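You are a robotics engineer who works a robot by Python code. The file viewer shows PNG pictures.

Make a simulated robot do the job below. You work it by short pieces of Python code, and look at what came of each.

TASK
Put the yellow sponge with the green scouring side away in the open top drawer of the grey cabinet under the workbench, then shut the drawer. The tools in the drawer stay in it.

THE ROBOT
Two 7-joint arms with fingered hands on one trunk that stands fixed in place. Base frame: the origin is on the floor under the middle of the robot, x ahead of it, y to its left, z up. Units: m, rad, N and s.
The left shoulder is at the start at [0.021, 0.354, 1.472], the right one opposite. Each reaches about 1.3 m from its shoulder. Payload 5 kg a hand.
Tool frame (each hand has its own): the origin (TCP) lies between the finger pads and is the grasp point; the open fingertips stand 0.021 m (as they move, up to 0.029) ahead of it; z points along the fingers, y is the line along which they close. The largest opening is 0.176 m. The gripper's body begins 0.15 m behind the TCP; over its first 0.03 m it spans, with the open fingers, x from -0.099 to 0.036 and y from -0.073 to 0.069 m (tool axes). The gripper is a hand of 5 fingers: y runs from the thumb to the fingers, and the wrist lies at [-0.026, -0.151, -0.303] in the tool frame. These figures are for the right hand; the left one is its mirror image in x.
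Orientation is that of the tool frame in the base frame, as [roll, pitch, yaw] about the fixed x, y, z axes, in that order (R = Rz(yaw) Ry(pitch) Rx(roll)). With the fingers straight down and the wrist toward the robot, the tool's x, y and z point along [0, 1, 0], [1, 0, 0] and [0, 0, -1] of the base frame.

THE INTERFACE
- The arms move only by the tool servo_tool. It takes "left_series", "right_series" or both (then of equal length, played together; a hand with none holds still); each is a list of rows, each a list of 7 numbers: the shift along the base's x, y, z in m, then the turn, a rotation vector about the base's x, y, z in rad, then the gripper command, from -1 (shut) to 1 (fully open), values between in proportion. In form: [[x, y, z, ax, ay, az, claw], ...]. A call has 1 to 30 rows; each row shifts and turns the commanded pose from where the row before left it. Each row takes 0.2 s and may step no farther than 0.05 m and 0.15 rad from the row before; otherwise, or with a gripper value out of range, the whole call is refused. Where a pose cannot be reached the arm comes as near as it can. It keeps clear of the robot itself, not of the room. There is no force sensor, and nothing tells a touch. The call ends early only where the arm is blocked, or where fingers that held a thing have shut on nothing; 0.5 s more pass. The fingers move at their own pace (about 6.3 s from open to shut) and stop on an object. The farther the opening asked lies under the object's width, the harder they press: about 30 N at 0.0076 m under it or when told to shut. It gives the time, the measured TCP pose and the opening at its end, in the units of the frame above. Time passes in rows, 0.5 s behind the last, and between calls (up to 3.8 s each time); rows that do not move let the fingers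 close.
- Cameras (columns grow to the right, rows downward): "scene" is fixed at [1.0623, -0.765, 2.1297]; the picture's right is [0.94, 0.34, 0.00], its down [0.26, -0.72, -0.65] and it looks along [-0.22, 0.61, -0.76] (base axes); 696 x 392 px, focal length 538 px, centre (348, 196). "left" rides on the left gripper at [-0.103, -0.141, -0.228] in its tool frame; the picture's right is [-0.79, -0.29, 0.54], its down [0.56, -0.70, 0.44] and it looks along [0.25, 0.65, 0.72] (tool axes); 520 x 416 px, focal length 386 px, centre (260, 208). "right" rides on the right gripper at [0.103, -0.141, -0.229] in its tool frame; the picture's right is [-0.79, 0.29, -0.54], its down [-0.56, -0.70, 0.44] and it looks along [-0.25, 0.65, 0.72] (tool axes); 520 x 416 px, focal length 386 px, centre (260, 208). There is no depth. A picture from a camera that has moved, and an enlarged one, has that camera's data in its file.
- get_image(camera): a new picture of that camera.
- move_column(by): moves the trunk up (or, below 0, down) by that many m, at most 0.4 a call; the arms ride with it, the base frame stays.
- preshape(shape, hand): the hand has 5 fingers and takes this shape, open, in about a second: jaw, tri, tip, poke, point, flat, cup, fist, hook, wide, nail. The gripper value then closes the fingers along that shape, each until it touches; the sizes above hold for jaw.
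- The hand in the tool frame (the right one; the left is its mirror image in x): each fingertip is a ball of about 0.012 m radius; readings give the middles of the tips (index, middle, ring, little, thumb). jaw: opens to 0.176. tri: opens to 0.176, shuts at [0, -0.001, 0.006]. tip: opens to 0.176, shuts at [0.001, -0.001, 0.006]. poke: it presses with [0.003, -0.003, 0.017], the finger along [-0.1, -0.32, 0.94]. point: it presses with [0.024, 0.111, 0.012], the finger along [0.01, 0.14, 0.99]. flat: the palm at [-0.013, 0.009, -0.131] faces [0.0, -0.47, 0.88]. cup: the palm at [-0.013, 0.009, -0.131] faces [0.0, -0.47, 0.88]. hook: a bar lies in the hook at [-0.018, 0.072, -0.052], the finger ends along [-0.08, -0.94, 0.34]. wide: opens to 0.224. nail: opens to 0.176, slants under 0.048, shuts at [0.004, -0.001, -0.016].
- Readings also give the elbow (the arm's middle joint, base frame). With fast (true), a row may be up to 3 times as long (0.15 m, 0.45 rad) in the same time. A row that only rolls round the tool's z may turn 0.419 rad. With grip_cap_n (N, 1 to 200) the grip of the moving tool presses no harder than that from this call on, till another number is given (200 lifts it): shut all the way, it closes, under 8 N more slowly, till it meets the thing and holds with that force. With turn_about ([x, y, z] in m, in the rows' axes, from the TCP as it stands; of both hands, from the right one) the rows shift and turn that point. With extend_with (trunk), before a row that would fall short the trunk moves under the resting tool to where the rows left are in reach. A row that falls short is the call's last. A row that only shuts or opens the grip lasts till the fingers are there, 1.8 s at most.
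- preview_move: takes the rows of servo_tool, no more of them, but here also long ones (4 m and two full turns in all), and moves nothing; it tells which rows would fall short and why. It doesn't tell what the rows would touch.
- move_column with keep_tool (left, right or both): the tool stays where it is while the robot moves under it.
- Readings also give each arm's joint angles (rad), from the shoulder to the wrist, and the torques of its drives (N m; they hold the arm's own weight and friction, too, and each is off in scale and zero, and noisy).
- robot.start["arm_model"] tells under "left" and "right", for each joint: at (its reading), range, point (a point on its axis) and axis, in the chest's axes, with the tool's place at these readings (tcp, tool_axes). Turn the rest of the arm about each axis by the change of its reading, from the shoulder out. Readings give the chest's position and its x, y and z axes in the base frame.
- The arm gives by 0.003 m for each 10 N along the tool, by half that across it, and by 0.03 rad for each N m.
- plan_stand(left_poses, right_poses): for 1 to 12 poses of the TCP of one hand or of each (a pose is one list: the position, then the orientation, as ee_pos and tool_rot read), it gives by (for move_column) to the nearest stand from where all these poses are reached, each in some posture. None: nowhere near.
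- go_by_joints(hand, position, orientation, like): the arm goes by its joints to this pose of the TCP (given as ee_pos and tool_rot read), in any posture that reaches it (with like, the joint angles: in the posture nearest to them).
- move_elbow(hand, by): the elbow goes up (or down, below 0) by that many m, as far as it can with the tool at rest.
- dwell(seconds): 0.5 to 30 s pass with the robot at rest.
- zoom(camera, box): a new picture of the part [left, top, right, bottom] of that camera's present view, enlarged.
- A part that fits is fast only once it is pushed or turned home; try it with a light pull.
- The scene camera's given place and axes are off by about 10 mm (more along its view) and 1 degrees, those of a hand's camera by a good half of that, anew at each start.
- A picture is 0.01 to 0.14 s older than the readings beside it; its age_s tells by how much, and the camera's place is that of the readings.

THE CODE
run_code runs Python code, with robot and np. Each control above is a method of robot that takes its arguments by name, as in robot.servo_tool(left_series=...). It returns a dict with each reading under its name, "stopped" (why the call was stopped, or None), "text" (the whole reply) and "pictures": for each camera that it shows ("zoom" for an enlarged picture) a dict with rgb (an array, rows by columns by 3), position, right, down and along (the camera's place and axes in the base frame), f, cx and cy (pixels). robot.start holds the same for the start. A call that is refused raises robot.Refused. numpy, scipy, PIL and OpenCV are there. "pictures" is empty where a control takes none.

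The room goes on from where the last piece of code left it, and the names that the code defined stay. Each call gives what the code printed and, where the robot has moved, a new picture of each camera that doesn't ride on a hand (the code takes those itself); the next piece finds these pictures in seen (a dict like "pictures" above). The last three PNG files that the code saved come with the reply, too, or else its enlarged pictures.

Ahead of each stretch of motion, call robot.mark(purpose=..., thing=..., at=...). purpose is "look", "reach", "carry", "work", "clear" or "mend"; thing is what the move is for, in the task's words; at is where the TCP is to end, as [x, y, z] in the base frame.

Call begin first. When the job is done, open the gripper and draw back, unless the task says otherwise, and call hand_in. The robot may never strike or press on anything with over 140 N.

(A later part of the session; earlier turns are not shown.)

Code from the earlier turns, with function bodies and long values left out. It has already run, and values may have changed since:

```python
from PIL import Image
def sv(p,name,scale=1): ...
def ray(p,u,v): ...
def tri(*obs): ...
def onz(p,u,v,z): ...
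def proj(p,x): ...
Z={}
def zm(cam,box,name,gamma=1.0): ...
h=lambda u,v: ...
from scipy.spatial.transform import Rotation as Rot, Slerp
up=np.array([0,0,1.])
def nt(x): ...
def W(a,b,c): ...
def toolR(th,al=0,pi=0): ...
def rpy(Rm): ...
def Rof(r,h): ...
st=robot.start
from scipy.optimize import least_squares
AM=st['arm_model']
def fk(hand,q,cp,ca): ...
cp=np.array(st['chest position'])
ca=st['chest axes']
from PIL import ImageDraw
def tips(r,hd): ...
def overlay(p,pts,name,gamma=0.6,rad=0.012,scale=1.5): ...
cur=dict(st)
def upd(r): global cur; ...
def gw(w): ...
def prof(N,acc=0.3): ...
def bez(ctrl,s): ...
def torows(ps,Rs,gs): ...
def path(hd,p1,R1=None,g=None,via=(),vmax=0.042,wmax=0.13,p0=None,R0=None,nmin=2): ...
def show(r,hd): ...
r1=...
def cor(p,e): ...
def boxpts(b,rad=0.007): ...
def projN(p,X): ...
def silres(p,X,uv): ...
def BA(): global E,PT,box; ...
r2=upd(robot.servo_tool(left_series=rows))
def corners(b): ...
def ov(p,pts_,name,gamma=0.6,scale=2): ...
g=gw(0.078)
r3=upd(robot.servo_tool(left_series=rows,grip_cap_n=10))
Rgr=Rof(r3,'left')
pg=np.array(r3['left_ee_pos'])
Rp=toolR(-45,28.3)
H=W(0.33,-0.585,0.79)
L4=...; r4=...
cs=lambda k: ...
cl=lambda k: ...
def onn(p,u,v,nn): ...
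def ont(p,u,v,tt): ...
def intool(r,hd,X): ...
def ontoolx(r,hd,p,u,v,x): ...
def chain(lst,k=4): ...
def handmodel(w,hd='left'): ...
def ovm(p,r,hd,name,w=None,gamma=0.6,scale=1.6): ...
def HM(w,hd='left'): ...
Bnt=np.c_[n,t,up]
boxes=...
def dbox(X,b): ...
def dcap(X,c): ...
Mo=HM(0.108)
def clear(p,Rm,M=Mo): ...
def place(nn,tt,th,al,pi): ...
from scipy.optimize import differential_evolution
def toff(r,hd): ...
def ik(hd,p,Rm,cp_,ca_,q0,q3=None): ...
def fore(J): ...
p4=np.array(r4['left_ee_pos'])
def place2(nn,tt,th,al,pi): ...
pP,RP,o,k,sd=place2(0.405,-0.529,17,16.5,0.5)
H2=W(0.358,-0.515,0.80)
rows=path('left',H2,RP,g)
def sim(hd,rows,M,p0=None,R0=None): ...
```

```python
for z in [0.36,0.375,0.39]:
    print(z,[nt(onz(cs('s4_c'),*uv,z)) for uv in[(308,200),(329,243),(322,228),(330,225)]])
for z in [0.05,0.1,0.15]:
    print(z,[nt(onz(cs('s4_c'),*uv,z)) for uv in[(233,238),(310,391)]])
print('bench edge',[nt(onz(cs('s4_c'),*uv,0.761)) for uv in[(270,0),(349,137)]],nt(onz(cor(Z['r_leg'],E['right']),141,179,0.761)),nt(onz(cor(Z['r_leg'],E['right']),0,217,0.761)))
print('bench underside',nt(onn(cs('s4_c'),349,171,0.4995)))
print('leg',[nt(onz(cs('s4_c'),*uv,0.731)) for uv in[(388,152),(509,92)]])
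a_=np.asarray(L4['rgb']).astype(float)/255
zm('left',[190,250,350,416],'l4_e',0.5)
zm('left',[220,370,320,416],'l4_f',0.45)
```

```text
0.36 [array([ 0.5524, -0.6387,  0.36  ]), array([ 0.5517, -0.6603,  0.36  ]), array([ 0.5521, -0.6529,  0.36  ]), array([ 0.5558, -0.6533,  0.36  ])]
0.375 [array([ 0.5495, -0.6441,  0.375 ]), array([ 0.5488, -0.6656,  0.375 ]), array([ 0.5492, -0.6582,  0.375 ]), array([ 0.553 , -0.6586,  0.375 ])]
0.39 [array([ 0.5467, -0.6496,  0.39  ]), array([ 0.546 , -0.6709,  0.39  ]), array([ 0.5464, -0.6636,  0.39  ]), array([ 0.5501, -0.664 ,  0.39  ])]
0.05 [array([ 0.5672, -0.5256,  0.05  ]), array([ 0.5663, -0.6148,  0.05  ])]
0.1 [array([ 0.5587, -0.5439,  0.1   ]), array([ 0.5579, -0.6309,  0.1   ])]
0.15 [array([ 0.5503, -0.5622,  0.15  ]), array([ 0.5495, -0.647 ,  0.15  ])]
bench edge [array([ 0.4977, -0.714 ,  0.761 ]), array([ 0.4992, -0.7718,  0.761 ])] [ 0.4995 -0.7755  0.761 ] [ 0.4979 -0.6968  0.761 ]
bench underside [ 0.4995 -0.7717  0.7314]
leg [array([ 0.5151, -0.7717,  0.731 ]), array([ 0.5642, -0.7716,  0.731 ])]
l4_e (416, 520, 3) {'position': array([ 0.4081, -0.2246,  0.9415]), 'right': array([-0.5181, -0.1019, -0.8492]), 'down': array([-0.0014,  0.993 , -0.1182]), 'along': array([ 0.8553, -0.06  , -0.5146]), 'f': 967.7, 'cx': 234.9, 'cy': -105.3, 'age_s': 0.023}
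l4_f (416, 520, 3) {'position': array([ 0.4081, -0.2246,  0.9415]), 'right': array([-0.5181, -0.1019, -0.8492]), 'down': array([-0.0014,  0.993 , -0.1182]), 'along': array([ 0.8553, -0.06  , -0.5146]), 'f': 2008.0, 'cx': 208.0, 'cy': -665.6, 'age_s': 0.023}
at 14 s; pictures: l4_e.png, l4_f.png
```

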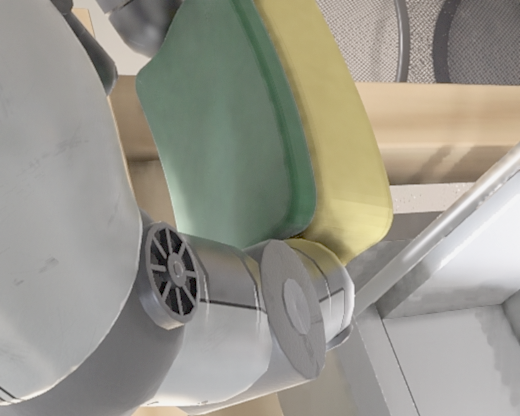

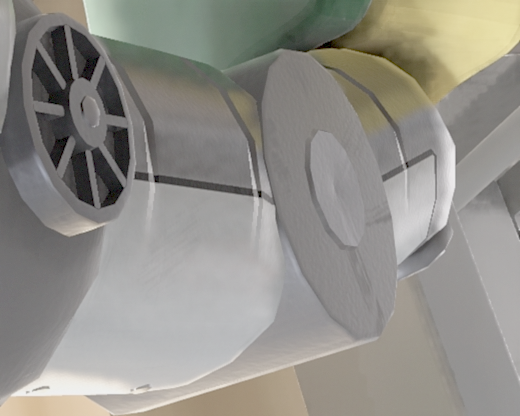

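```python
for nn in [0.499,0.515,0.53]:
    print(nn,[nt(onn(cl('l4_f'),*uv,nn)) for uv in[(85,398),(297,370),(308,415)]],nt(onn(cl('l4_e'),135,163,nn)),nt(onn(cl('l4_e'),157,160,nn)))
boxes['cabtop']=([0.56,-0.68,0.575],[1.0,-0.28,0.605]);boxes['apron']=([0.515,-0.76,0.65],[1.1,1.03,0.73]);boxes['leg']=([0.515,-0.772,0],[0.565,-0.72,0.73])
for z in np.arange(0.74,0.43,-0.03):
    print(round(z,2),[(nn,)+tuple((a_,round(float(v),3)) for a_,v in [min(clear(W(nn,-0.52,z),RP).items(),key=lambda kv:kv[1])]) for nn in [0.36,0.375,0.39,0.405,0.42]])
for th,al in [(0,10),(-15,12),(0,16),(17,8),(-30,10),(-45,10)]:
    Rm=toolR(th,al)
    print(th,al,[(nn,round(min(min(clear(W(nn,-0.5,z),Rm).values()) for z in np.arange(0.56,0.8,0.01)),3)) for nn in [0.35,0.36,0.37,0.38,0.39]])
for tilt in [5,9,12]:
  for th in [-60,-45,-30,-15,0,15]:
    def f(x):
        p,Rm,o,k,sd=place2(x[0],x[1],th,28.2+x[2],x[3])
        return -min(min(o.values()),sd+0.005)+0.01*max(0,np.hypot(x[2],x[3])-tilt)
    so=differential_evolution(f,[(0.3,0.58),(-0.6,-0.48),(-tilt,tilt),(-tilt,tilt)],maxiter=40,popsize=8,seed=1,polish=False)
    x=so.x;p,Rm,o,k,sd=place2(x[0],x[1],th,28.2+x[2],x[3])
    print(tilt,th,np.round(x,3),'min',round(-so.fun,4),'key',round(k,3),{a_:round(float(v),3) for a_,v in o.items() if v<0.025})
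```

```text
0.499 [array([ 0.499 , -0.5637,  0.7349]), array([ 0.499 , -0.5623,  0.686 ]), array([ 0.499 , -0.5536,  0.6866])] [ 0.499  -0.6745  0.7256] [ 0.499  -0.6759  0.7134]
0.515 [array([ 0.515 , -0.5687,  0.7262]), array([ 0.515 , -0.5671,  0.6751]), array([ 0.515 , -0.5581,  0.6758])] [ 0.515  -0.6842  0.7164] [ 0.515  -0.6857  0.7037]
0.53 [array([ 0.53  , -0.5733,  0.718 ]), array([ 0.53  , -0.5717,  0.6649]), array([ 0.53  , -0.5623,  0.6656])] [ 0.53   -0.6933  0.7079] [ 0.53   -0.6948  0.6946]
0.74 [(0.36, ('bench', 0.031)), (0.375, ('bench', 0.018)), (0.39, ('bench', 0.005)), (0.405, ('bench', -0.007)), (0.42, ('bench', -0.018))]
0.71 [(0.36, ('bench', 0.027)), (0.375, ('bench', 0.012)), (0.39, ('bench', -0.003)), (0.405, ('bench', -0.018)), (0.42, ('bench', -0.029))]
0.68 [(0.36, ('bench', 0.025)), (0.375, ('bench', 0.01)), (0.39, ('bench', -0.004)), (0.405, ('bench', -0.019)), (0.42, ('bench', -0.034))]
0.65 [(0.36, ('bench', 0.025)), (0.375, ('bench', 0.01)), (0.39, ('bench', -0.005)), (0.405, ('bench', -0.02)), (0.42, ('bench', -0.03))]
0.62 [(0.36, ('front', 0.026)), (0.375, ('bench', 0.016)), (0.39, ('bench', 0.004)), (0.405, ('bench', -0.008)), (0.42, ('bench', -0.017))]
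0.59 [(0.36, ('front', 0.011)), (0.375, ('front', 0.025)), (0.39, ('apron', 0.013)), (0.405, ('apron', -0.002)), (0.42, ('apron', -0.017))]
0.56 [(0.36, ('front', 0.001)), (0.375, ('front', 0.016)), (0.39, ('apron', 0.013)), (0.405, ('apron', -0.002)), (0.42, ('apron', -0.015))]
0.53 [(0.36, ('front', -0.006)), (0.375, ('front', 0.009)), (0.39, ('front', 0.024)), (0.405, ('apron', 0.015)), (0.42, ('apron', 0.004))]
0.5 [(0.36, ('front', -0.011)), (0.375, ('front', 0.004)), (0.39, ('ifront', 0.018)), (0.405, ('apron', 0.032)), (0.42, ('apron', 0.019))]
0.47 [(0.36, ('ifront', -0.017)), (0.375, ('ifront', -0.002)), (0.39, ('ifront', 0.011)), (0.405, ('ifront', 0.026)), (0.42, ('rwall', 0.028))]
0.44 [(0.36, ('ifront', -0.024)), (0.375, ('ifront', -0.009)), (0.39, ('ifront', 0.005)), (0.405, ('ifront', 0.019)), (0.42, ('sd', 0.02))]
0 10 [(0.35, np.float64(0.004)), (0.36, np.float64(0.014)), (0.37, np.float64(0.016)), (0.38, np.float64(0.006)), (0.39, np.float64(-0.004))]
-15 12 [(0.35, np.float64(0.016)), (0.36, np.float64(0.026)), (0.37, np.float64(0.021)), (0.38, np.float64(0.011)), (0.39, np.float64(0.001))]
0 16 [(0.35, np.float64(0.001)), (0.36, np.float64(0.011)), (0.37, np.float64(0.02)), (0.38, np.float64(0.01)), (0.39, np.float64(-0.0))]
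17 8 [(0.35, np.float64(-0.004)), (0.36, np.float64(0.005)), (0.37, np.float64(0.009)), (0.38, np.float64(-0.001)), (0.39, np.float64(-0.011))]
-30 10 [(0.35, np.float64(0.033)), (0.36, np.float64(0.04)), (0.37, np.float64(0.03)), (0.38, np.float64(0.02)), (0.39, np.float64(0.01))]
-45 10 [(0.35, np.float64(0.042)), (0.36, np.float64(0.042)), (0.37, np.float64(0.042)), (0.38, np.float64(0.035)), (0.39, np.float64(0.025))]
5 -60 [ 0.501 -0.503  0.441 -4.978] min 0.0083 key -0.0 {'rwall': 0.013, 'apron': 0.018, 'shaft': 0.008, 'fore': 0.008}
5 -45 [ 0.524 -0.484  2.111  2.34 ] min 0.0074 key 0.0 {'front': 0.009, 'lwall': 0.008, 'cabtop': 0.007, 'apron': 0.013, 'shaft': 0.012, 'fore': 0.015}
5 -30 [ 0.503 -0.49  -4.122 -2.83 ] min -0.0007 key -0.002 {'front': -0.001, 'rwall': 0.023, 'cabtop': -0.0, 'apron': 0.01, 'sd': 0.022, 'shaft': 0.01}
5 -15 [ 0.476 -0.52  -3.215 -3.828] min -0.0002 key -0.002 {'front': -0.0, 'rwall': -0.0, 'cabtop': 0.015, 'sd': -0.0, 'shaft': 0.012}
5 0 [ 0.465 -0.524 -4.271  2.602] min 0.0066 key -0.003 {'front': 0.007, 'rwall': 0.007, 'cabtop': 0.023, 'sd': 0.007, 'shaft': 0.024}
5 15 [ 0.437 -0.519 -4.538  2.091] min 0.0094 key -0.003 {'front': 0.016, 'rwall': 0.009, 'sd': 0.014}
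9 -60 [ 0.524 -0.505  6.591 -5.513] min 0.0118 key 0.006 {'rwall': 0.012, 'lwall': 0.012, 'apron': 0.017, 'shaft': 0.012, 'fore': 0.012}
9 -45 [ 0.487 -0.501 -7.13  -3.885] min 0.0097 key -0.001 {'front': 0.019, 'rwall': 0.01, 'cabtop': 0.021, 'apron': 0.01, 'sd': 0.023, 'shaft': 0.01, 'fore': 0.022}
9 -30 [ 0.486 -0.506 -8.006 -3.402] min 0.0073 key -0.002 {'front': 0.015, 'rwall': 0.008, 'cabtop': 0.007, 'apron': 0.01, 'sd': 0.007, 'shaft': 0.007}
9 -15 [ 0.482 -0.514 -4.117 -7.978] min 0.0038 key -0.002 {'front': 0.011, 'rwall': 0.004, 'cabtop': 0.004, 'apron': 0.016, 'sd': 0.004, 'shaft': 0.015}
9 0 [ 0.399 -0.527 -8.468  2.639] min 0.0107 key -0.003 {'front': 0.014, 'ifront': 0.011, 'rwall': 0.011, 'sd': 0.011}
9 15 [ 0.446 -0.523 -8.215  3.612] min 0.0157 key -0.002 {'front': 0.016, 'rwall': 0.016, 'sd': 0.019}
12 -60 [ 0.522 -0.505  6.479 -5.499] min 0.0117 key 0.004 {'rwall': 0.012, 'lwall': 0.012, 'apron': 0.018, 'shaft': 0.012, 'fore': 0.013}
12 -45 [ 0.487 -0.501 -7.075 -3.953] min 0.0098 key -0.001 {'front': 0.019, 'rwall': 0.01, 'cabtop': 0.021, 'apron': 0.01, 'sd': 0.023, 'shaft': 0.01, 'fore': 0.022}
12 -30 [ 0.486 -0.506 -7.813 -3.536] min 0.0075 key -0.002 {'front': 0.015, 'rwall': 0.008, 'cabtop': 0.008, 'apron': 0.01, 'sd': 0.007, 'shaft': 0.007}
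12 -15 [ 0.47  -0.512 -7.035 -9.709] min 0.0068 key -0.003 {'rwall': 0.007, 'cabtop': 0.008, 'apron': 0.015, 'sd': 0.007, 'shaft': 0.019}
12 0 [  0.462  -0.529 -11.501   3.363] min 0.0127 key -0.003 {'front': 0.015, 'rwall': 0.013, 'cabtop': 0.016, 'sd': 0.013}
12 15 [  0.435  -0.525 -11.213   4.283] min 0.0195 key -0.003 {'rwall': 0.02, 'sd': 0.021}
at 14 s; pictures: none, as the robot has not moved
```

```python
boxes['apron']=([0.515,-0.76,0.66],[1.1,1.03,0.73])
pP,RP,o,k,sd=place2(0.408,-0.528,16,16.5,1.5);print(nt(pP),{a_:round(float(v),3) for a_,v in o.items()},k,sd)
R2=toolR(-35,15);H2=W(0.36,-0.495,0.80)
print([ (round(z,2),round(float(min(clear(H2-[0,0,z],R2).values())),3)) for z in np.arange(0,0.26,0.02)])
H3=H2-[0,0,0.23]
rows3=path('left',pP,RP,g,p0=H3,R0=R2,via=[W(0.402,-0.505,0.50)]);sim('left',rows3,Mo,H3,R2)
rows=path('left',H2,R2,g);sim('left',rows,Mo)
pv=robot.preview_move(left_series=rows)
if 'every row is in reach' in pv['text']:
    robot.mark(purpose='carry',thing='yellow sponge',at=[float(v) for v in H3])
    r5=upd(robot.servo_tool(left_series=rows));show(r5,'left')
    L5=robot.get_image(camera='left')['pictures']['left']
    ov(cor(L5,E['left']),[W(0.251,-0.677,0.594),W(0.623,-0.633,0.402),W(0.407,-0.502,0.405),W(0.496,-0.499,0.405),W(0.352,-0.441,0.416)],'l5.png',0.8)
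```

```text
[ 0.408  -0.528   0.4382] {'front': 0.025, 'ifront': 0.02, 'rwall': 0.016, 'lwall': 0.151, 'cabtop': 0.059, 'bench': 0.112, 'leg': 0.123, 'apron': 0.069, 'sd': 0.028, 'shaft': 0.074, 'pl': 0.087, 'fore': 0.115} -0.001908022840338378 0.01753273273676599
[(np.float64(0.0), 0.082), (np.float64(0.02), 0.072), (np.float64(0.04), 0.06), (np.float64(0.06), 0.051), (np.float64(0.08), 0.048), (np.float64(0.1), 0.048), (np.float64(0.12), 0.048), (np.float64(0.14), 0.05), (np.float64(0.16), 0.052), (np.float64(0.18), 0.056), (np.float64(0.2), 0.058), (np.float64(0.22), 0.051), (np.float64(0.24), 0.043)]
[ 0.363 -0.496  0.565] front 0.045
[ 0.371 -0.498  0.552] front 0.041
[ 0.38  -0.501  0.534] front 0.036
[ 0.388 -0.505  0.515] front 0.031
[ 0.395 -0.51   0.496] front 0.028
[ 0.401 -0.515  0.477] rwall 0.026
[ 0.405 -0.521  0.458] rwall 0.022
[ 0.407 -0.526  0.444] rwall 0.017
[ 0.408 -0.528  0.438] rwall 0.016
[ 0.339 -0.559  0.792] bench 0.109
[ 0.352 -0.521  0.797] bench 0.092
[ 0.36  -0.495  0.8  ] bench 0.082
stopped None clock 15.3
left ee_pos [0.6037, -0.0972, 0.8007]
left tool_rot [3.135, -0.252, 0.957]
left width 0.0743
left fingertips [[-0.0099, 0.05, 0.0072], [0.0192, 0.0485, 0.0069], [0.0474, 0.0432, 0.0001], [0.0747, 0.0482, -0.0215], [0.0, -0.0539, 0.0053]]
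left joint angles [0.724, 0.176, -1.431, 1.717, 0.084, -1.361, 0.798]
left joint torques [39.68, -28.08, 13.98, 21.67, -4.13, 3.59, 0.38]
left elbow [0.35, 0.4044, 1.1006]
nt [ 0.3581 -0.4956  0.8007] chest [0.0221, -0.0003, 1.4717] [0.9998, 0.0, -0.0202] [-0.63, 0.171]
at 15 s; pictures: scene, l5.png
```

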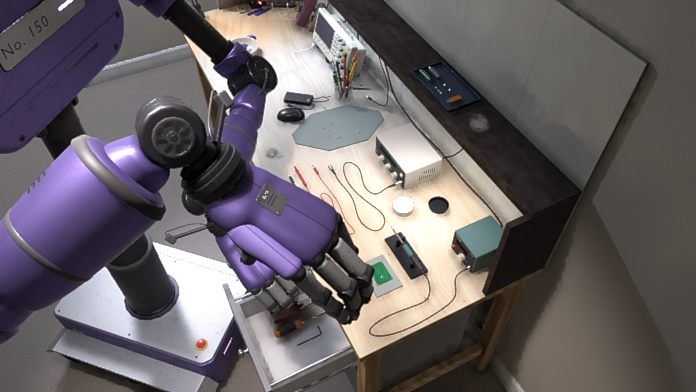

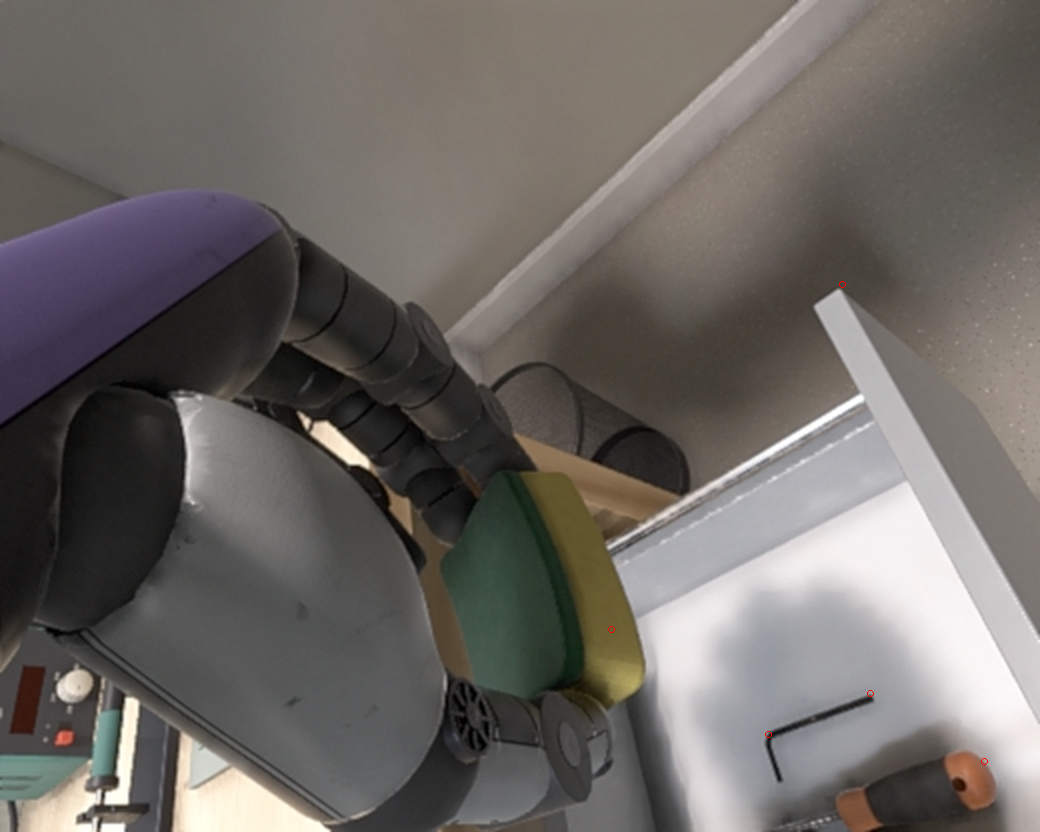

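```python
r6=upd(robot.move_elbow(hand='left',by=0.11));show(r6,'left');print(nt(r6['left_elbow']))
if r6['left_elbow'][2]>1.18 and r6['stopped'] is None:
    r7=upd(robot.move_column(by=-0.23));show(r7,'left');print(nt(r7['left_elbow']));show(r7,'right')
    L7=robot.get_image(camera='left')['pictures']['left']
    ov(cor(L7,E['left']),[W(0.251,-0.677,0.594),W(0.623,-0.633,0.402),W(0.407,-0.502,0.405),W(0.496,-0.499,0.405),W(0.352,-0.441,0.416),W(0.35,-0.633,0.402)],'l7.png',0.8)
```

```text
stopped None clock 17.1
left ee_pos [0.605, -0.0951, 0.8004]
left tool_rot [-3.14, -0.265, 0.964]
left width 0.0743
left fingertips [[-0.0099, 0.05, 0.0072], [0.0192, 0.0485, 0.0069], [0.0474, 0.0432, 0.0001], [0.0747, 0.0482, -0.0215], [0.0, -0.0539, 0.0053]]
left joint angles [1.045, 0.155, -1.784, 1.71, 0.279, -1.318, 1.134]
left joint torques [44.02, -21.74, 18.23, 12.57, -4.12, 1.06, 0.41]
left elbow [0.4468, 0.395, 1.212]
nt [ 0.3606 -0.495   0.8004] chest [0.0219, -0.0003, 1.4714] [0.9998, 0.0, -0.0202] [-0.63, 0.171]
[ 0.5952 -0.0366  1.212 ]
stopped the arm was blocked; the commanded pose is now the measured one clock 20.4
left ee_pos [0.6036, -0.0949, 0.5761]
left tool_rot [-3.137, -0.265, 0.962]
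left width 0.0742
left fingertips [[-0.0099, 0.05, 0.0072], [0.0192, 0.0485, 0.0069], [0.0474, 0.0432, 0.0001], [0.0754, 0.0468, -0.0204], [-0.0004, -0.0529, 0.0049]]
left joint angles [0.628, 0.141, -1.286, 1.721, -0.024, -1.386, 0.646]
left joint torques [38.14, -28.83, 11.12, 25.3, -3.8, 4.47, 0.55]
left elbow [0.3129, 0.3877, 0.8378]
nt [ 0.3597 -0.4939  0.5761] chest [0.0331, -0.0011, 1.256] [0.997, 0.0001, -0.0771] [-0.414, 0.387]
[0.4954 0.0529 0.8378]
stopped the arm was blocked; the commanded pose is now the measured one clock 20.4
right ee_pos [0.8299, -0.3139, 1.1105]
right tool_rot [-3.138, -0.001, 1.57]
right width 0.176
right fingertips [[0.011, 0.1001, 0.0056], [-0.0191, 0.1005, 0.007], [-0.0479, 0.101, 0.0004], [-0.0742, 0.0983, -0.0321], [-0.0001, -0.1003, 0.0045]]
right joint angles [1.6, 0.798, -1.175, 1.824, -2.053, 1.562, -2.211]
right joint torques [78.6, -0.2, 28.75, 3.36, -5.48, -3.66, -0.02]
right elbow [0.4095, -0.6872, 1.2557]
nt [ 0.3649 -0.8088  1.1105] chest [0.0331, -0.0011, 1.256] [0.997, 0.0001, -0.0771] [-0.414, 0.387]
at 21 s; pictures: scene, l7.png
```

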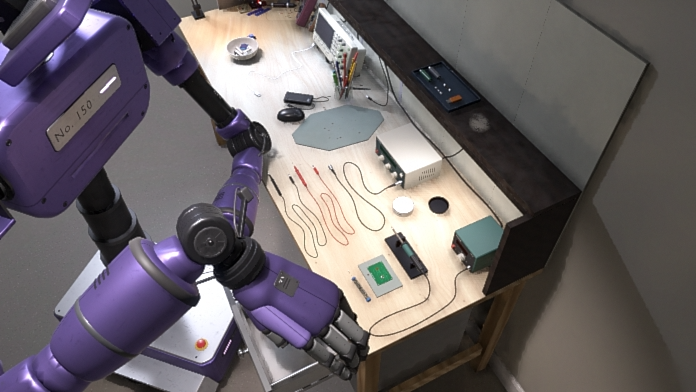

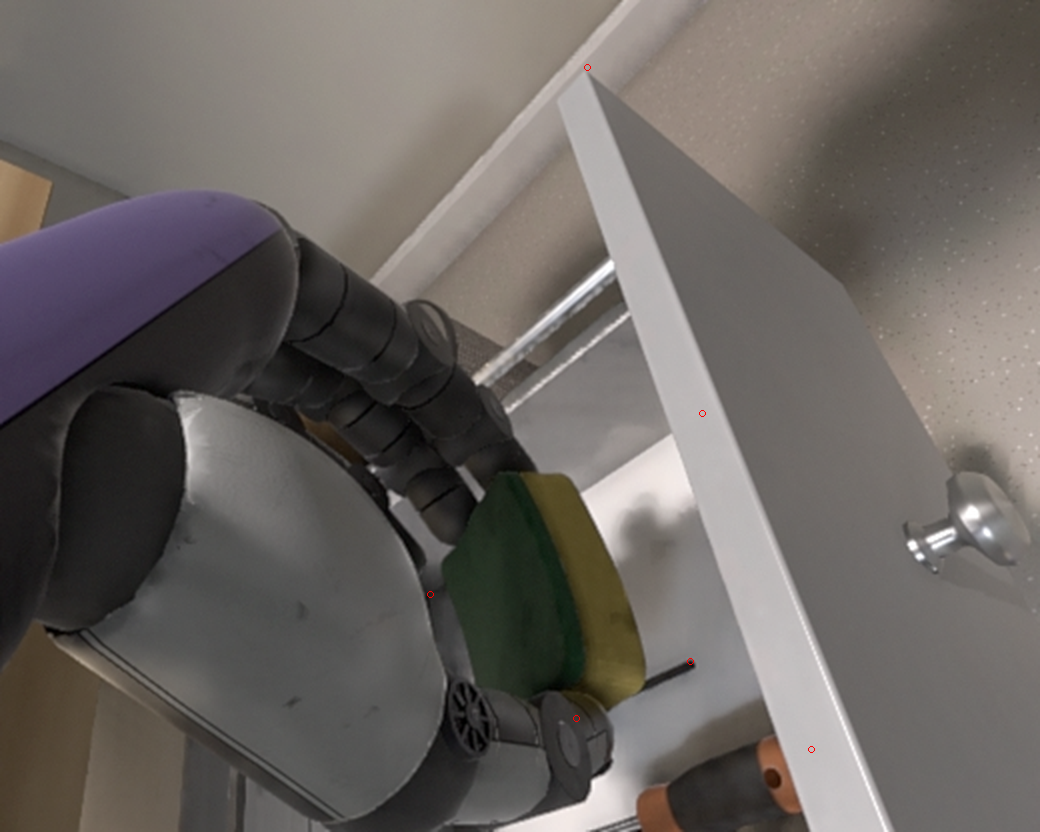

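```python
print(r7['text']);print(r6['text'][:300])
zm('scene',[190,90,330,210],'s7_e',0.7)
zm('scene',[200,20,520,330],'s7_b',0.9)
```

```text
clock: 20.4
left_ee_pos: [0.6036, -0.0949, 0.5761]
left_tool_rot: [-3.137, -0.265, 0.962]
left_width: 0.0742
left_shape: jaw
left_fingertips: [[-0.0099, 0.05, 0.0072], [0.0192, 0.0485, 0.0069], [0.0474, 0.0432, 0.0001], [0.0754, 0.0468, -0.0204], [-0.0004, -0.0529, 0.0049]]
left_joint angles: [0.628, 0.141, -1.286, 1.721, -0.024, -1.386, 0.646]
left_joint torques: [38.14, -28.83, 11.12, 25.3, -3.8, 4.47, 0.55]
left_elbow: [0.3129, 0.3877, 0.8378]
right_ee_pos: [0.8299, -0.3139, 1.1105]
right_tool_rot: [-3.138, -0.001, 1.57]
right_width: 0.176
right_shape: jaw
right_fingertips: [[0.011, 0.1001, 0.0056], [-0.0191, 0.1005, 0.007], [-0.0479, 0.101, 0.0004], [-0.0742, 0.0983, -0.0321], [-0.0001, -0.1003, 0.0045]]
right_joint angles: [1.6, 0.798, -1.175, 1.824, -2.053, 1.562, -2.211]
right_joint torques: [78.6, -0.2, 28.75, 3.36, -5.48, -3.66, -0.02]
right_elbow: [0.4095, -0.6872, 1.2557]
trunk travel left (down, up): [-0.414, 0.387]
chest position: [0.0331, -0.0011, 1.256]
chest axes: [[0.997, 0.0001, -0.0771], [0.0, 1.0, 0.0013], [0.0771, -0.0013, 0.997]]
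stopped: the arm was blocked; the commanded pose is now the measured one
clock: 17.1
left_ee_pos: [0.605, -0.0951, 0.8004]
left_tool_rot: [-3.14, -0.265, 0.964]
left_width: 0.0743
left_shape: jaw
left_fingertips: [[-0.0099, 0.05, 0.0072], [0.0192, 0.0485, 0.0069], [0.0474, 0.0432, 0.0001], [0.0747, 0.0482, -0.0215], [0.0, -0.0539, 0.0053]]
left_joint angles: [1.045, 0.15
s7_e (392, 696, 3) {'position': array([ 1.0623, -0.765 ,  2.1297]), 'right': array([0.9421, 0.3354, 0.    ]), 'down': array([ 0.2561, -0.7193, -0.6458]), 'along': array([-0.2166,  0.6084, -0.7635]), 'f': 1759.1, 'cx': 635.5, 'cy': 346.3, 'age_s': 0.081}
s7_b (392, 696, 3) {'position': array([ 1.0623, -0.765 ,  2.1297]), 'right': array([0.9421, 0.3354, 0.    ]), 'down': array([ 0.2561, -0.7193, -0.6458]), 'along': array([-0.2166,  0.6084, -0.7635]), 'f': 680.9, 'cx': 332.8, 'cy': 222.6, 'age_s': 0.081}
at 21 s; pictures: s7_e.png, s7_b.png
```

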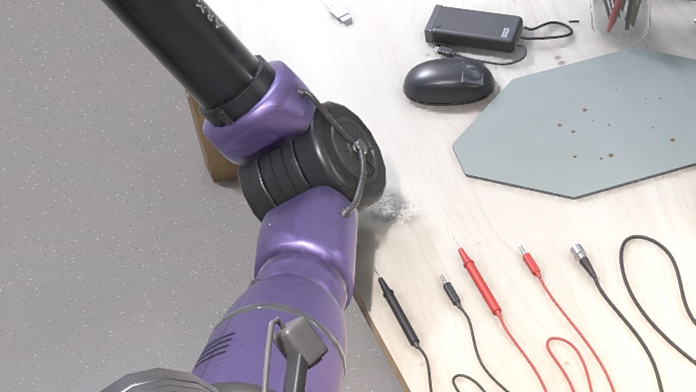

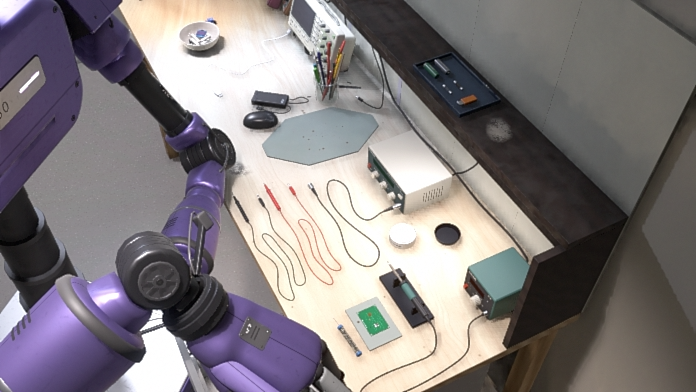

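```python
def swivel(J):
    s_,e,w=J[1],J[3],J[5];u=(w-s_)/np.linalg.norm(w-s_);v=e-s_-u*((e-s_)@u);dn=-up+u*u[2];dn/=np.linalg.norm(dn)
    return np.degrees(np.arctan2(np.cross(dn,v)@u,dn@v))
def JJ(r,hd): return fk(hd,r[hd+'_joint angles'],np.array(r['chest position']),r['chest axes'])[2]
print([round(swivel(JJ(r,'left')),1) for r in (st,r1,r2,r3,r4,r5,r6,r7)],[round(swivel(JJ(r,'right')),1) for r in (st,r7)],'fore now',fore(JJ(r7,'left')))
def armsim(hd,rows,r=None,sw=None,M=None,pr=True):
    r=cur if r is None else r
    p=np.array(r[hd+'_ee_pos']);Rm=Rof(r,hd);q=np.array(r[hd+'_joint angles']);cp_=np.array(r['chest position']);ca_=r['chest axes'];off=toff(r,hd)[0];rg=np.array(AM[hd]['range'])
    for r_ in rows:
        p=p+r_[:3];Rm=Rot.from_rotvec(r_[3:6]).as_matrix()@Rm;q0=q.copy()
        def f(q):
            pp,RR,J=fk(hd,q,cp_,ca_)
            return np.r_[(pp+off-p)*10,Rot.from_matrix(RR@Rm.T).as_rotvec()*3,(q-q0)*0.02,[] if sw is None else [(swivel(J)-sw)*0.02]]
        so=least_squares(f,q0);q=so.x;J=fk(hd,q,cp_,ca_)[2]
        ex='' if M is None else [(a_,round(float(v),3)) for a_,v in [min(clear(p,Rm,M).items(),key=lambda kv:kv[1])]]
        if pr:print(np.round(nt(p),3),np.round(q,2),'sw',round(swivel(J)),'el',np.round(nt(J[3]),2),'fore',round(fore(J),3),'lim',round(np.minimum(q-rg[:,0],rg[:,1]-q).min(),2),ex)
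    return q,swivel(J)
print('min-norm r3->r4',armsim('left',path('left',H,Rp,g,via=[pg+W(-0.08,0,0.17),W(0.35,-0.53,1.2)],p0=pg,R0=Rgr),r3,pr=False))
rows=path('left',pP,RP,g,via=[W(0.402,-0.505,0.50)])
for sw in [None,swivel(JJ(r7,'left'))]:
    print(sw);armsim('left',rows,sw=sw,M=Mo)
print(robot.preview_move(left_series=rows)['text'])
print('key',tri((cs('s_dr2'),470,139),(cor(L7,E['left']),*h(693,665)),(cor(L5,E['left']),*h(871,698))))
```

```text
[np.float64(59.5), np.float64(52.4), np.float64(47.7), np.float64(47.4), np.float64(56.5), np.float64(52.5), np.float64(77.3), np.float64(40.8)] [np.float64(-72.0), np.float64(-74.7)] fore now 0.07905542421022911
min-norm r3->r4 (array([ 0.6991, -0.0496, -1.4168,  1.4571, -0.068 , -1.3364,  0.5311]), np.float64(46.372064376252155))
None
[ 0.363 -0.495  0.571] [ 0.62  0.13 -1.28  1.7  -0.03 -1.4   0.67] sw 40 el [0.49 0.05 0.84] fore 0.078 lim 0.53 [('front', 0.047)]
[ 0.37  -0.497  0.557] [ 0.61  0.1  -1.27  1.65 -0.08 -1.43  0.73] sw 38 el [0.47 0.05 0.83] fore 0.076 lim 0.5 [('front', 0.043)]
[ 0.379 -0.5    0.538] [ 0.59  0.06 -1.25  1.57 -0.14 -1.46  0.82] sw 36 el [0.45 0.04 0.83] fore 0.081 lim 0.46 [('front', 0.037)]
[ 0.387 -0.504  0.518] [ 0.57  0.01 -1.24  1.48 -0.2  -1.48  0.91] sw 34 el [0.43 0.03 0.83] fore 0.092 lim 0.41 [('front', 0.031)]
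[ 0.395 -0.509  0.499] [ 0.56 -0.04 -1.22  1.38 -0.24 -1.5   1.01] sw 32 el [0.41 0.01 0.83] fore 0.108 lim 0.36 [('front', 0.028)]
[ 0.401 -0.515  0.479] [ 0.56 -0.1  -1.2   1.26 -0.28 -1.52  1.1 ] sw 30 el [ 0.39 -0.01  0.83] fore 0.128 lim 0.3 [('rwall', 0.027)]
[ 0.405 -0.521  0.459] [ 0.57 -0.17 -1.17  1.13 -0.31 -1.53  1.2 ] sw 29 el [ 0.37 -0.03  0.84] fore 0.152 lim 0.24 [('rwall', 0.022)]
[ 0.407 -0.526  0.444] [ 0.58 -0.22 -1.15  1.   -0.33 -1.52  1.29] sw 27 el [ 0.35 -0.05  0.85] fore 0.173 lim 0.18 [('rwall', 0.017)]
[ 0.408 -0.528  0.438] [ 0.58 -0.25 -1.14  0.95 -0.34 -1.52  1.32] sw 27 el [ 0.34 -0.06  0.85] fore 0.181 lim 0.15 [('rwall', 0.016)]
40.81705679134825
[ 0.363 -0.495  0.571] [ 0.63  0.13 -1.29  1.7  -0.02 -1.4   0.68] sw 41 el [0.49 0.05 0.84] fore 0.08 lim 0.53 [('front', 0.047)]
[ 0.37  -0.497  0.557] [ 0.63  0.11 -1.3   1.65 -0.06 -1.43  0.76] sw 41 el [0.48 0.04 0.84] fore 0.081 lim 0.51 [('front', 0.043)]
[ 0.379 -0.5    0.538] [ 0.64  0.07 -1.31  1.57 -0.1  -1.46  0.88] sw 41 el [0.47 0.03 0.84] fore 0.084 lim 0.47 [('front', 0.037)]
[ 0.387 -0.504  0.518] [ 0.64  0.03 -1.33  1.48 -0.12 -1.49  0.99] sw 41 el [0.46 0.01 0.84] fore 0.09 lim 0.43 [('front', 0.031)]
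[ 0.395 -0.509  0.499] [ 0.65 -0.01 -1.33  1.38 -0.14 -1.52  1.1 ] sw 41 el [ 0.44 -0.    0.85] fore 0.101 lim 0.39 [('front', 0.028)]
[ 0.401 -0.515  0.479] [ 0.66 -0.07 -1.34  1.26 -0.14 -1.54  1.21] sw 41 el [ 0.42 -0.02  0.85] fore 0.115 lim 0.33 [('rwall', 0.027)]
[ 0.405 -0.521  0.459] [ 0.67 -0.13 -1.34  1.13 -0.14 -1.55  1.32] sw 41 el [ 0.4  -0.05  0.86] fore 0.135 lim 0.27 [('rwall', 0.022)]
[ 0.407 -0.526  0.444] [ 0.68 -0.19 -1.34  1.   -0.13 -1.55  1.4 ] sw 41 el [ 0.39 -0.07  0.87] fore 0.154 lim 0.21 [('rwall', 0.017)]
[ 0.408 -0.528  0.438] [ 0.69 -0.21 -1.34  0.95 -0.12 -1.55  1.43] sw 41 el [ 0.38 -0.08  0.87] fore 0.163 lim 0.19 [('rwall', 0.016)]
every row is in reach
left fingertips at the last pose, as now bent (base frame): [[0.713, -0.078, 0.431], [0.704, -0.052, 0.439], [0.691, -0.029, 0.454], [0.689, -0.009, 0.482], [0.611, -0.097, 0.433]]
key (array([ 0.642 , -0.0655,  0.4021]), [0.0020438122738137736, 0.00027450675832456573, 0.0019647737456550958])
at 21 s; pictures: scene
```

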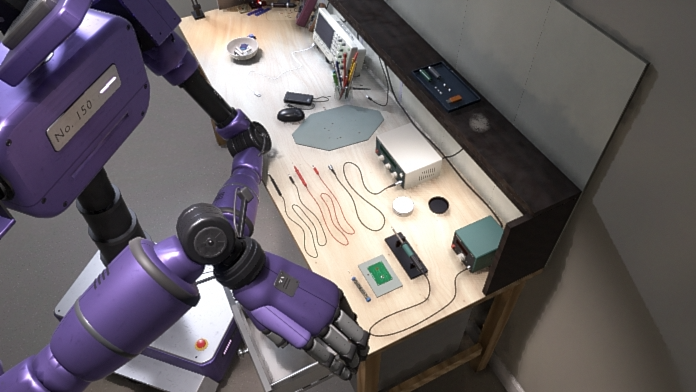

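```python
robot.mark(purpose='mend',thing='yellow sponge',at=[float(v) for v in cur['left_ee_pos']])
r8=upd(robot.move_elbow(hand='left',by=0.13));show(r8,'left');print(swivel(JJ(r8,'left')),fore(JJ(r8,'left')))
pP2=W(0.408,-0.526,0.432)
rows=path('left',pP2,RP,g,via=[W(0.402,-0.503,0.50)],wmax=0.12)
pv=robot.preview_move(left_series=rows);print(len(rows),pv['text'][:120])
if r8['stopped'] is None and r8['left_elbow'][2]>0.93 and 'every row is in reach' in pv['text']:
    robot.mark(purpose='carry',thing='yellow sponge',at=[float(v) for v in pP2])
    r9=upd(robot.servo_tool(left_series=rows));show(r9,'left');print(swivel(JJ(r9,'left')),fore(JJ(r9,'left')),nt(r9['left_elbow']))
    L9=robot.get_image(camera='left')['pictures']['left']
    ov(cor(L9,E['left']),[W(0.251,tt,0.594) for tt in np.arange(-0.677,-0.3,0.03)],'l9.png',0.7)
    R9=robot.get_image(camera='right')['pictures']['right'];ov(R9,[],'r9.png',0.8,1.3)
```

```text
stopped stopped (left hand): the arm was blocked; the commanded pose is now the measured one clock 21.6
left ee_pos [0.6019, -0.0965, 0.5774]
left tool_rot [3.141, -0.265, 0.962]
left width 0.0742
left fingertips [[-0.0099, 0.05, 0.0072], [0.0192, 0.0485, 0.0069], [0.0474, 0.0432, 0.0001], [0.0754, 0.0468, -0.0204], [-0.0004, -0.0529, 0.0049]]
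left joint angles [0.632, 0.141, -1.29, 1.723, -0.024, -1.386, 0.651]
left joint torques [35.28, -34.78, 10.93, 24.29, -3.6, 3.96, 0.44]
left elbow [0.3141, 0.3903, 0.8416]
nt [ 0.3574 -0.4938  0.5774] chest [0.0331, -0.0015, 1.2566] [0.9971, 0.0, -0.0765] [-0.414, 0.387]
41.06370215988943 0.08055246215714452
10 every row is in reach
left fingertips at the last pose, as now bent (base frame): [[0.712, -0.077, 0.424], [0.704, -0.05
at 22 s; pictures: scene
```

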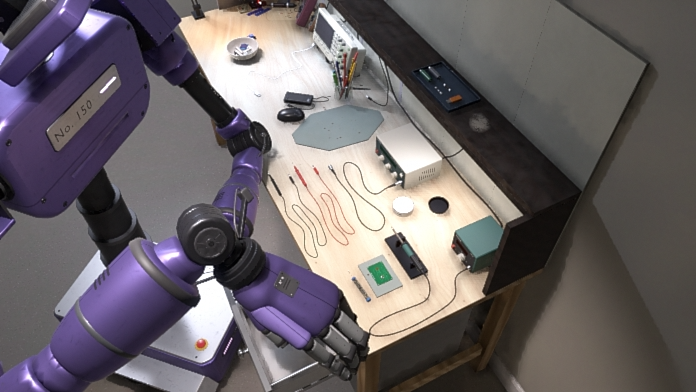

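```python
print(toff(r7,'left'),toff(r8,'left'),toff(r8,'right'))
# the readings fit the model if the chest is pitched 0.0125 rad more about the floor
def JJc(hd,q,r):
    Rc=Rot.from_rotvec([0,0.0125,0]).as_matrix();p,Rm,J=fk(hd,q,np.array(r['chest position']),r['chest axes']);return Rc@p,Rc@Rm,J@Rc.T
for r in (st,r2,r4,r7,r8):print([np.array(r[hd+'_ee_pos'])-JJc(hd,r[hd+'_joint angles'],r)[0] for hd in('left','right')])
J=JJc('left',r8['left_joint angles'],r8)[2];print(J@Bnt)
u=(J[4]-J[5])/np.linalg.norm(J[4]-J[5]);print('forearm len',np.linalg.norm(J[4]-J[5]),(J[3]-J[5])@u,np.linalg.norm(np.cross(J[3]-J[5],u)))
ss=np.arange(0,0.46,0.04);X=(J[5]+np.outer(ss,u))@Bnt;print(np.c_[ss,X,dbox(X,boxes['bench'])])
p=zm('scene',[0,170,330,392],'s8_r',0.7);p2=zm('scene',[150,90,330,250],'s8_l',0.7)
Jr=JJc('right',r8['right_joint angles'],r8)[2];ur=(Jr[4]-Jr[5])/np.linalg.norm(Jr[4]-Jr[5])
def circ(p,Xs,rad,name):
    a=np.asarray(p['rgb']).astype(float)/255;sc=1.7
    im=Image.fromarray((255*a**0.7).astype(np.uint8));im=im.resize((int(im.width*sc),int(im.height*sc)),Image.LANCZOS);dr=ImageDraw.Draw(im)
    for x in Xs:
        uu,v=proj(p,x)*sc;rr=sc*p['f']*rad/((x-p['position'])@p['along']);dr.ellipse([uu-rr,v-rr,uu+rr,v+rr],outline=(255,0,0));dr.ellipse([uu-2,v-2,uu+2,v+2],fill=(255,255,0))
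    im.save(name)
circ(cs('s8_r'),[Jr[5]+s_*ur for s_ in(0,.1,.2,.3,.4)]+[Jr[3]],0.07,'f1.png');circ(cs('s8_l'),[J[5]+s_*u for s_ in(0,.1,.2,.3,.4)]+[J[3]],0.07,'f2.png')
```

```text
(array([ 0.0127,  0.0007, -0.011 ]), array([0.0046, 0.0099, 0.0128]), array([ 0.0123, -0.0074,  0.0008])) (array([ 0.0102,  0.0015, -0.0125]), array([0.0034, 0.0074, 0.014 ]), array([ 0.0119, -0.007 ,  0.0014])) (array([ 0.0203,  0.0016, -0.014 ]), array([0.0016, 0.0201, 0.0142]), array([0.0166, 0.0015, 0.0005]))
[array([ 0.0026,  0.0009, -0.002 ]), array([ 0.0031,  0.0017, -0.0014])]
[array([ 0.0035, -0.0001, -0.0042]), array([ 0.0041,  0.0007, -0.0037])]
[array([ 0.0017,  0.0006, -0.0014]), array([ 0.0041,  0.0014, -0.0026])]
[array([ 0.0054,  0.0007, -0.0035]), array([ 0.0055, -0.0013, -0.0035])]
[array([ 0.0029,  0.0015, -0.0051]), array([ 0.0063,  0.0016, -0.0038])]
[[ 0.2223  0.155   1.2567]
 [ 0.2829  0.2157  1.2568]
 [ 0.3534  0.1752  1.131 ]
 [ 0.5008  0.048   0.8385]
 [ 0.4385 -0.0904  0.8316]
 [ 0.2749 -0.353   0.8812]
 [ 0.2919 -0.3838  0.8388]]
forearm len 0.3134000809393089 0.4608119238908768 0.03677456743404513
[[ 0.      0.2749 -0.353   0.8812  0.2521]
 [ 0.04    0.2957 -0.3195  0.8748  0.2307]
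 [ 0.08    0.3166 -0.286   0.8685  0.2095]
 [ 0.12    0.3375 -0.2525  0.8622  0.1883]
 [ 0.16    0.3584 -0.2189  0.8558  0.1674]
 [ 0.2     0.3793 -0.1854  0.8495  0.1467]
 [ 0.24    0.4002 -0.1519  0.8432  0.1264]
 [ 0.28    0.421  -0.1184  0.8368  0.1066]
 [ 0.32    0.4419 -0.0848  0.8305  0.0879]
 [ 0.36    0.4628 -0.0513  0.8242  0.071 ]
 [ 0.4     0.4837 -0.0178  0.8179  0.0574]
 [ 0.44    0.5046  0.0157  0.8115  0.0495]]
s8_r (392, 696, 3) {'position': array([ 1.0623, -0.765 ,  2.1297]), 'right': array([0.9421, 0.3354, 0.    ]), 'down': array([ 0.2561, -0.7193, -0.6458]), 'along': array([-0.2166,  0.6084, -0.7635]), 'f': 950.9, 'cx': 614.5, 'cy': 45.9, 'age_s': 0.083}
s8_l (392, 696, 3) {'position': array([ 1.0623, -0.765 ,  2.1297]), 'right': array([0.9421, 0.3354, 0.    ]), 'down': array([ 0.2561, -0.7193, -0.6458]), 'along': array([-0.2166,  0.6084, -0.7635]), 'f': 1319.3, 'cx': 612.6, 'cy': 259.7, 'age_s': 0.083}
at 22 s; pictures: s8_l.png, f1.png, f2.png
```

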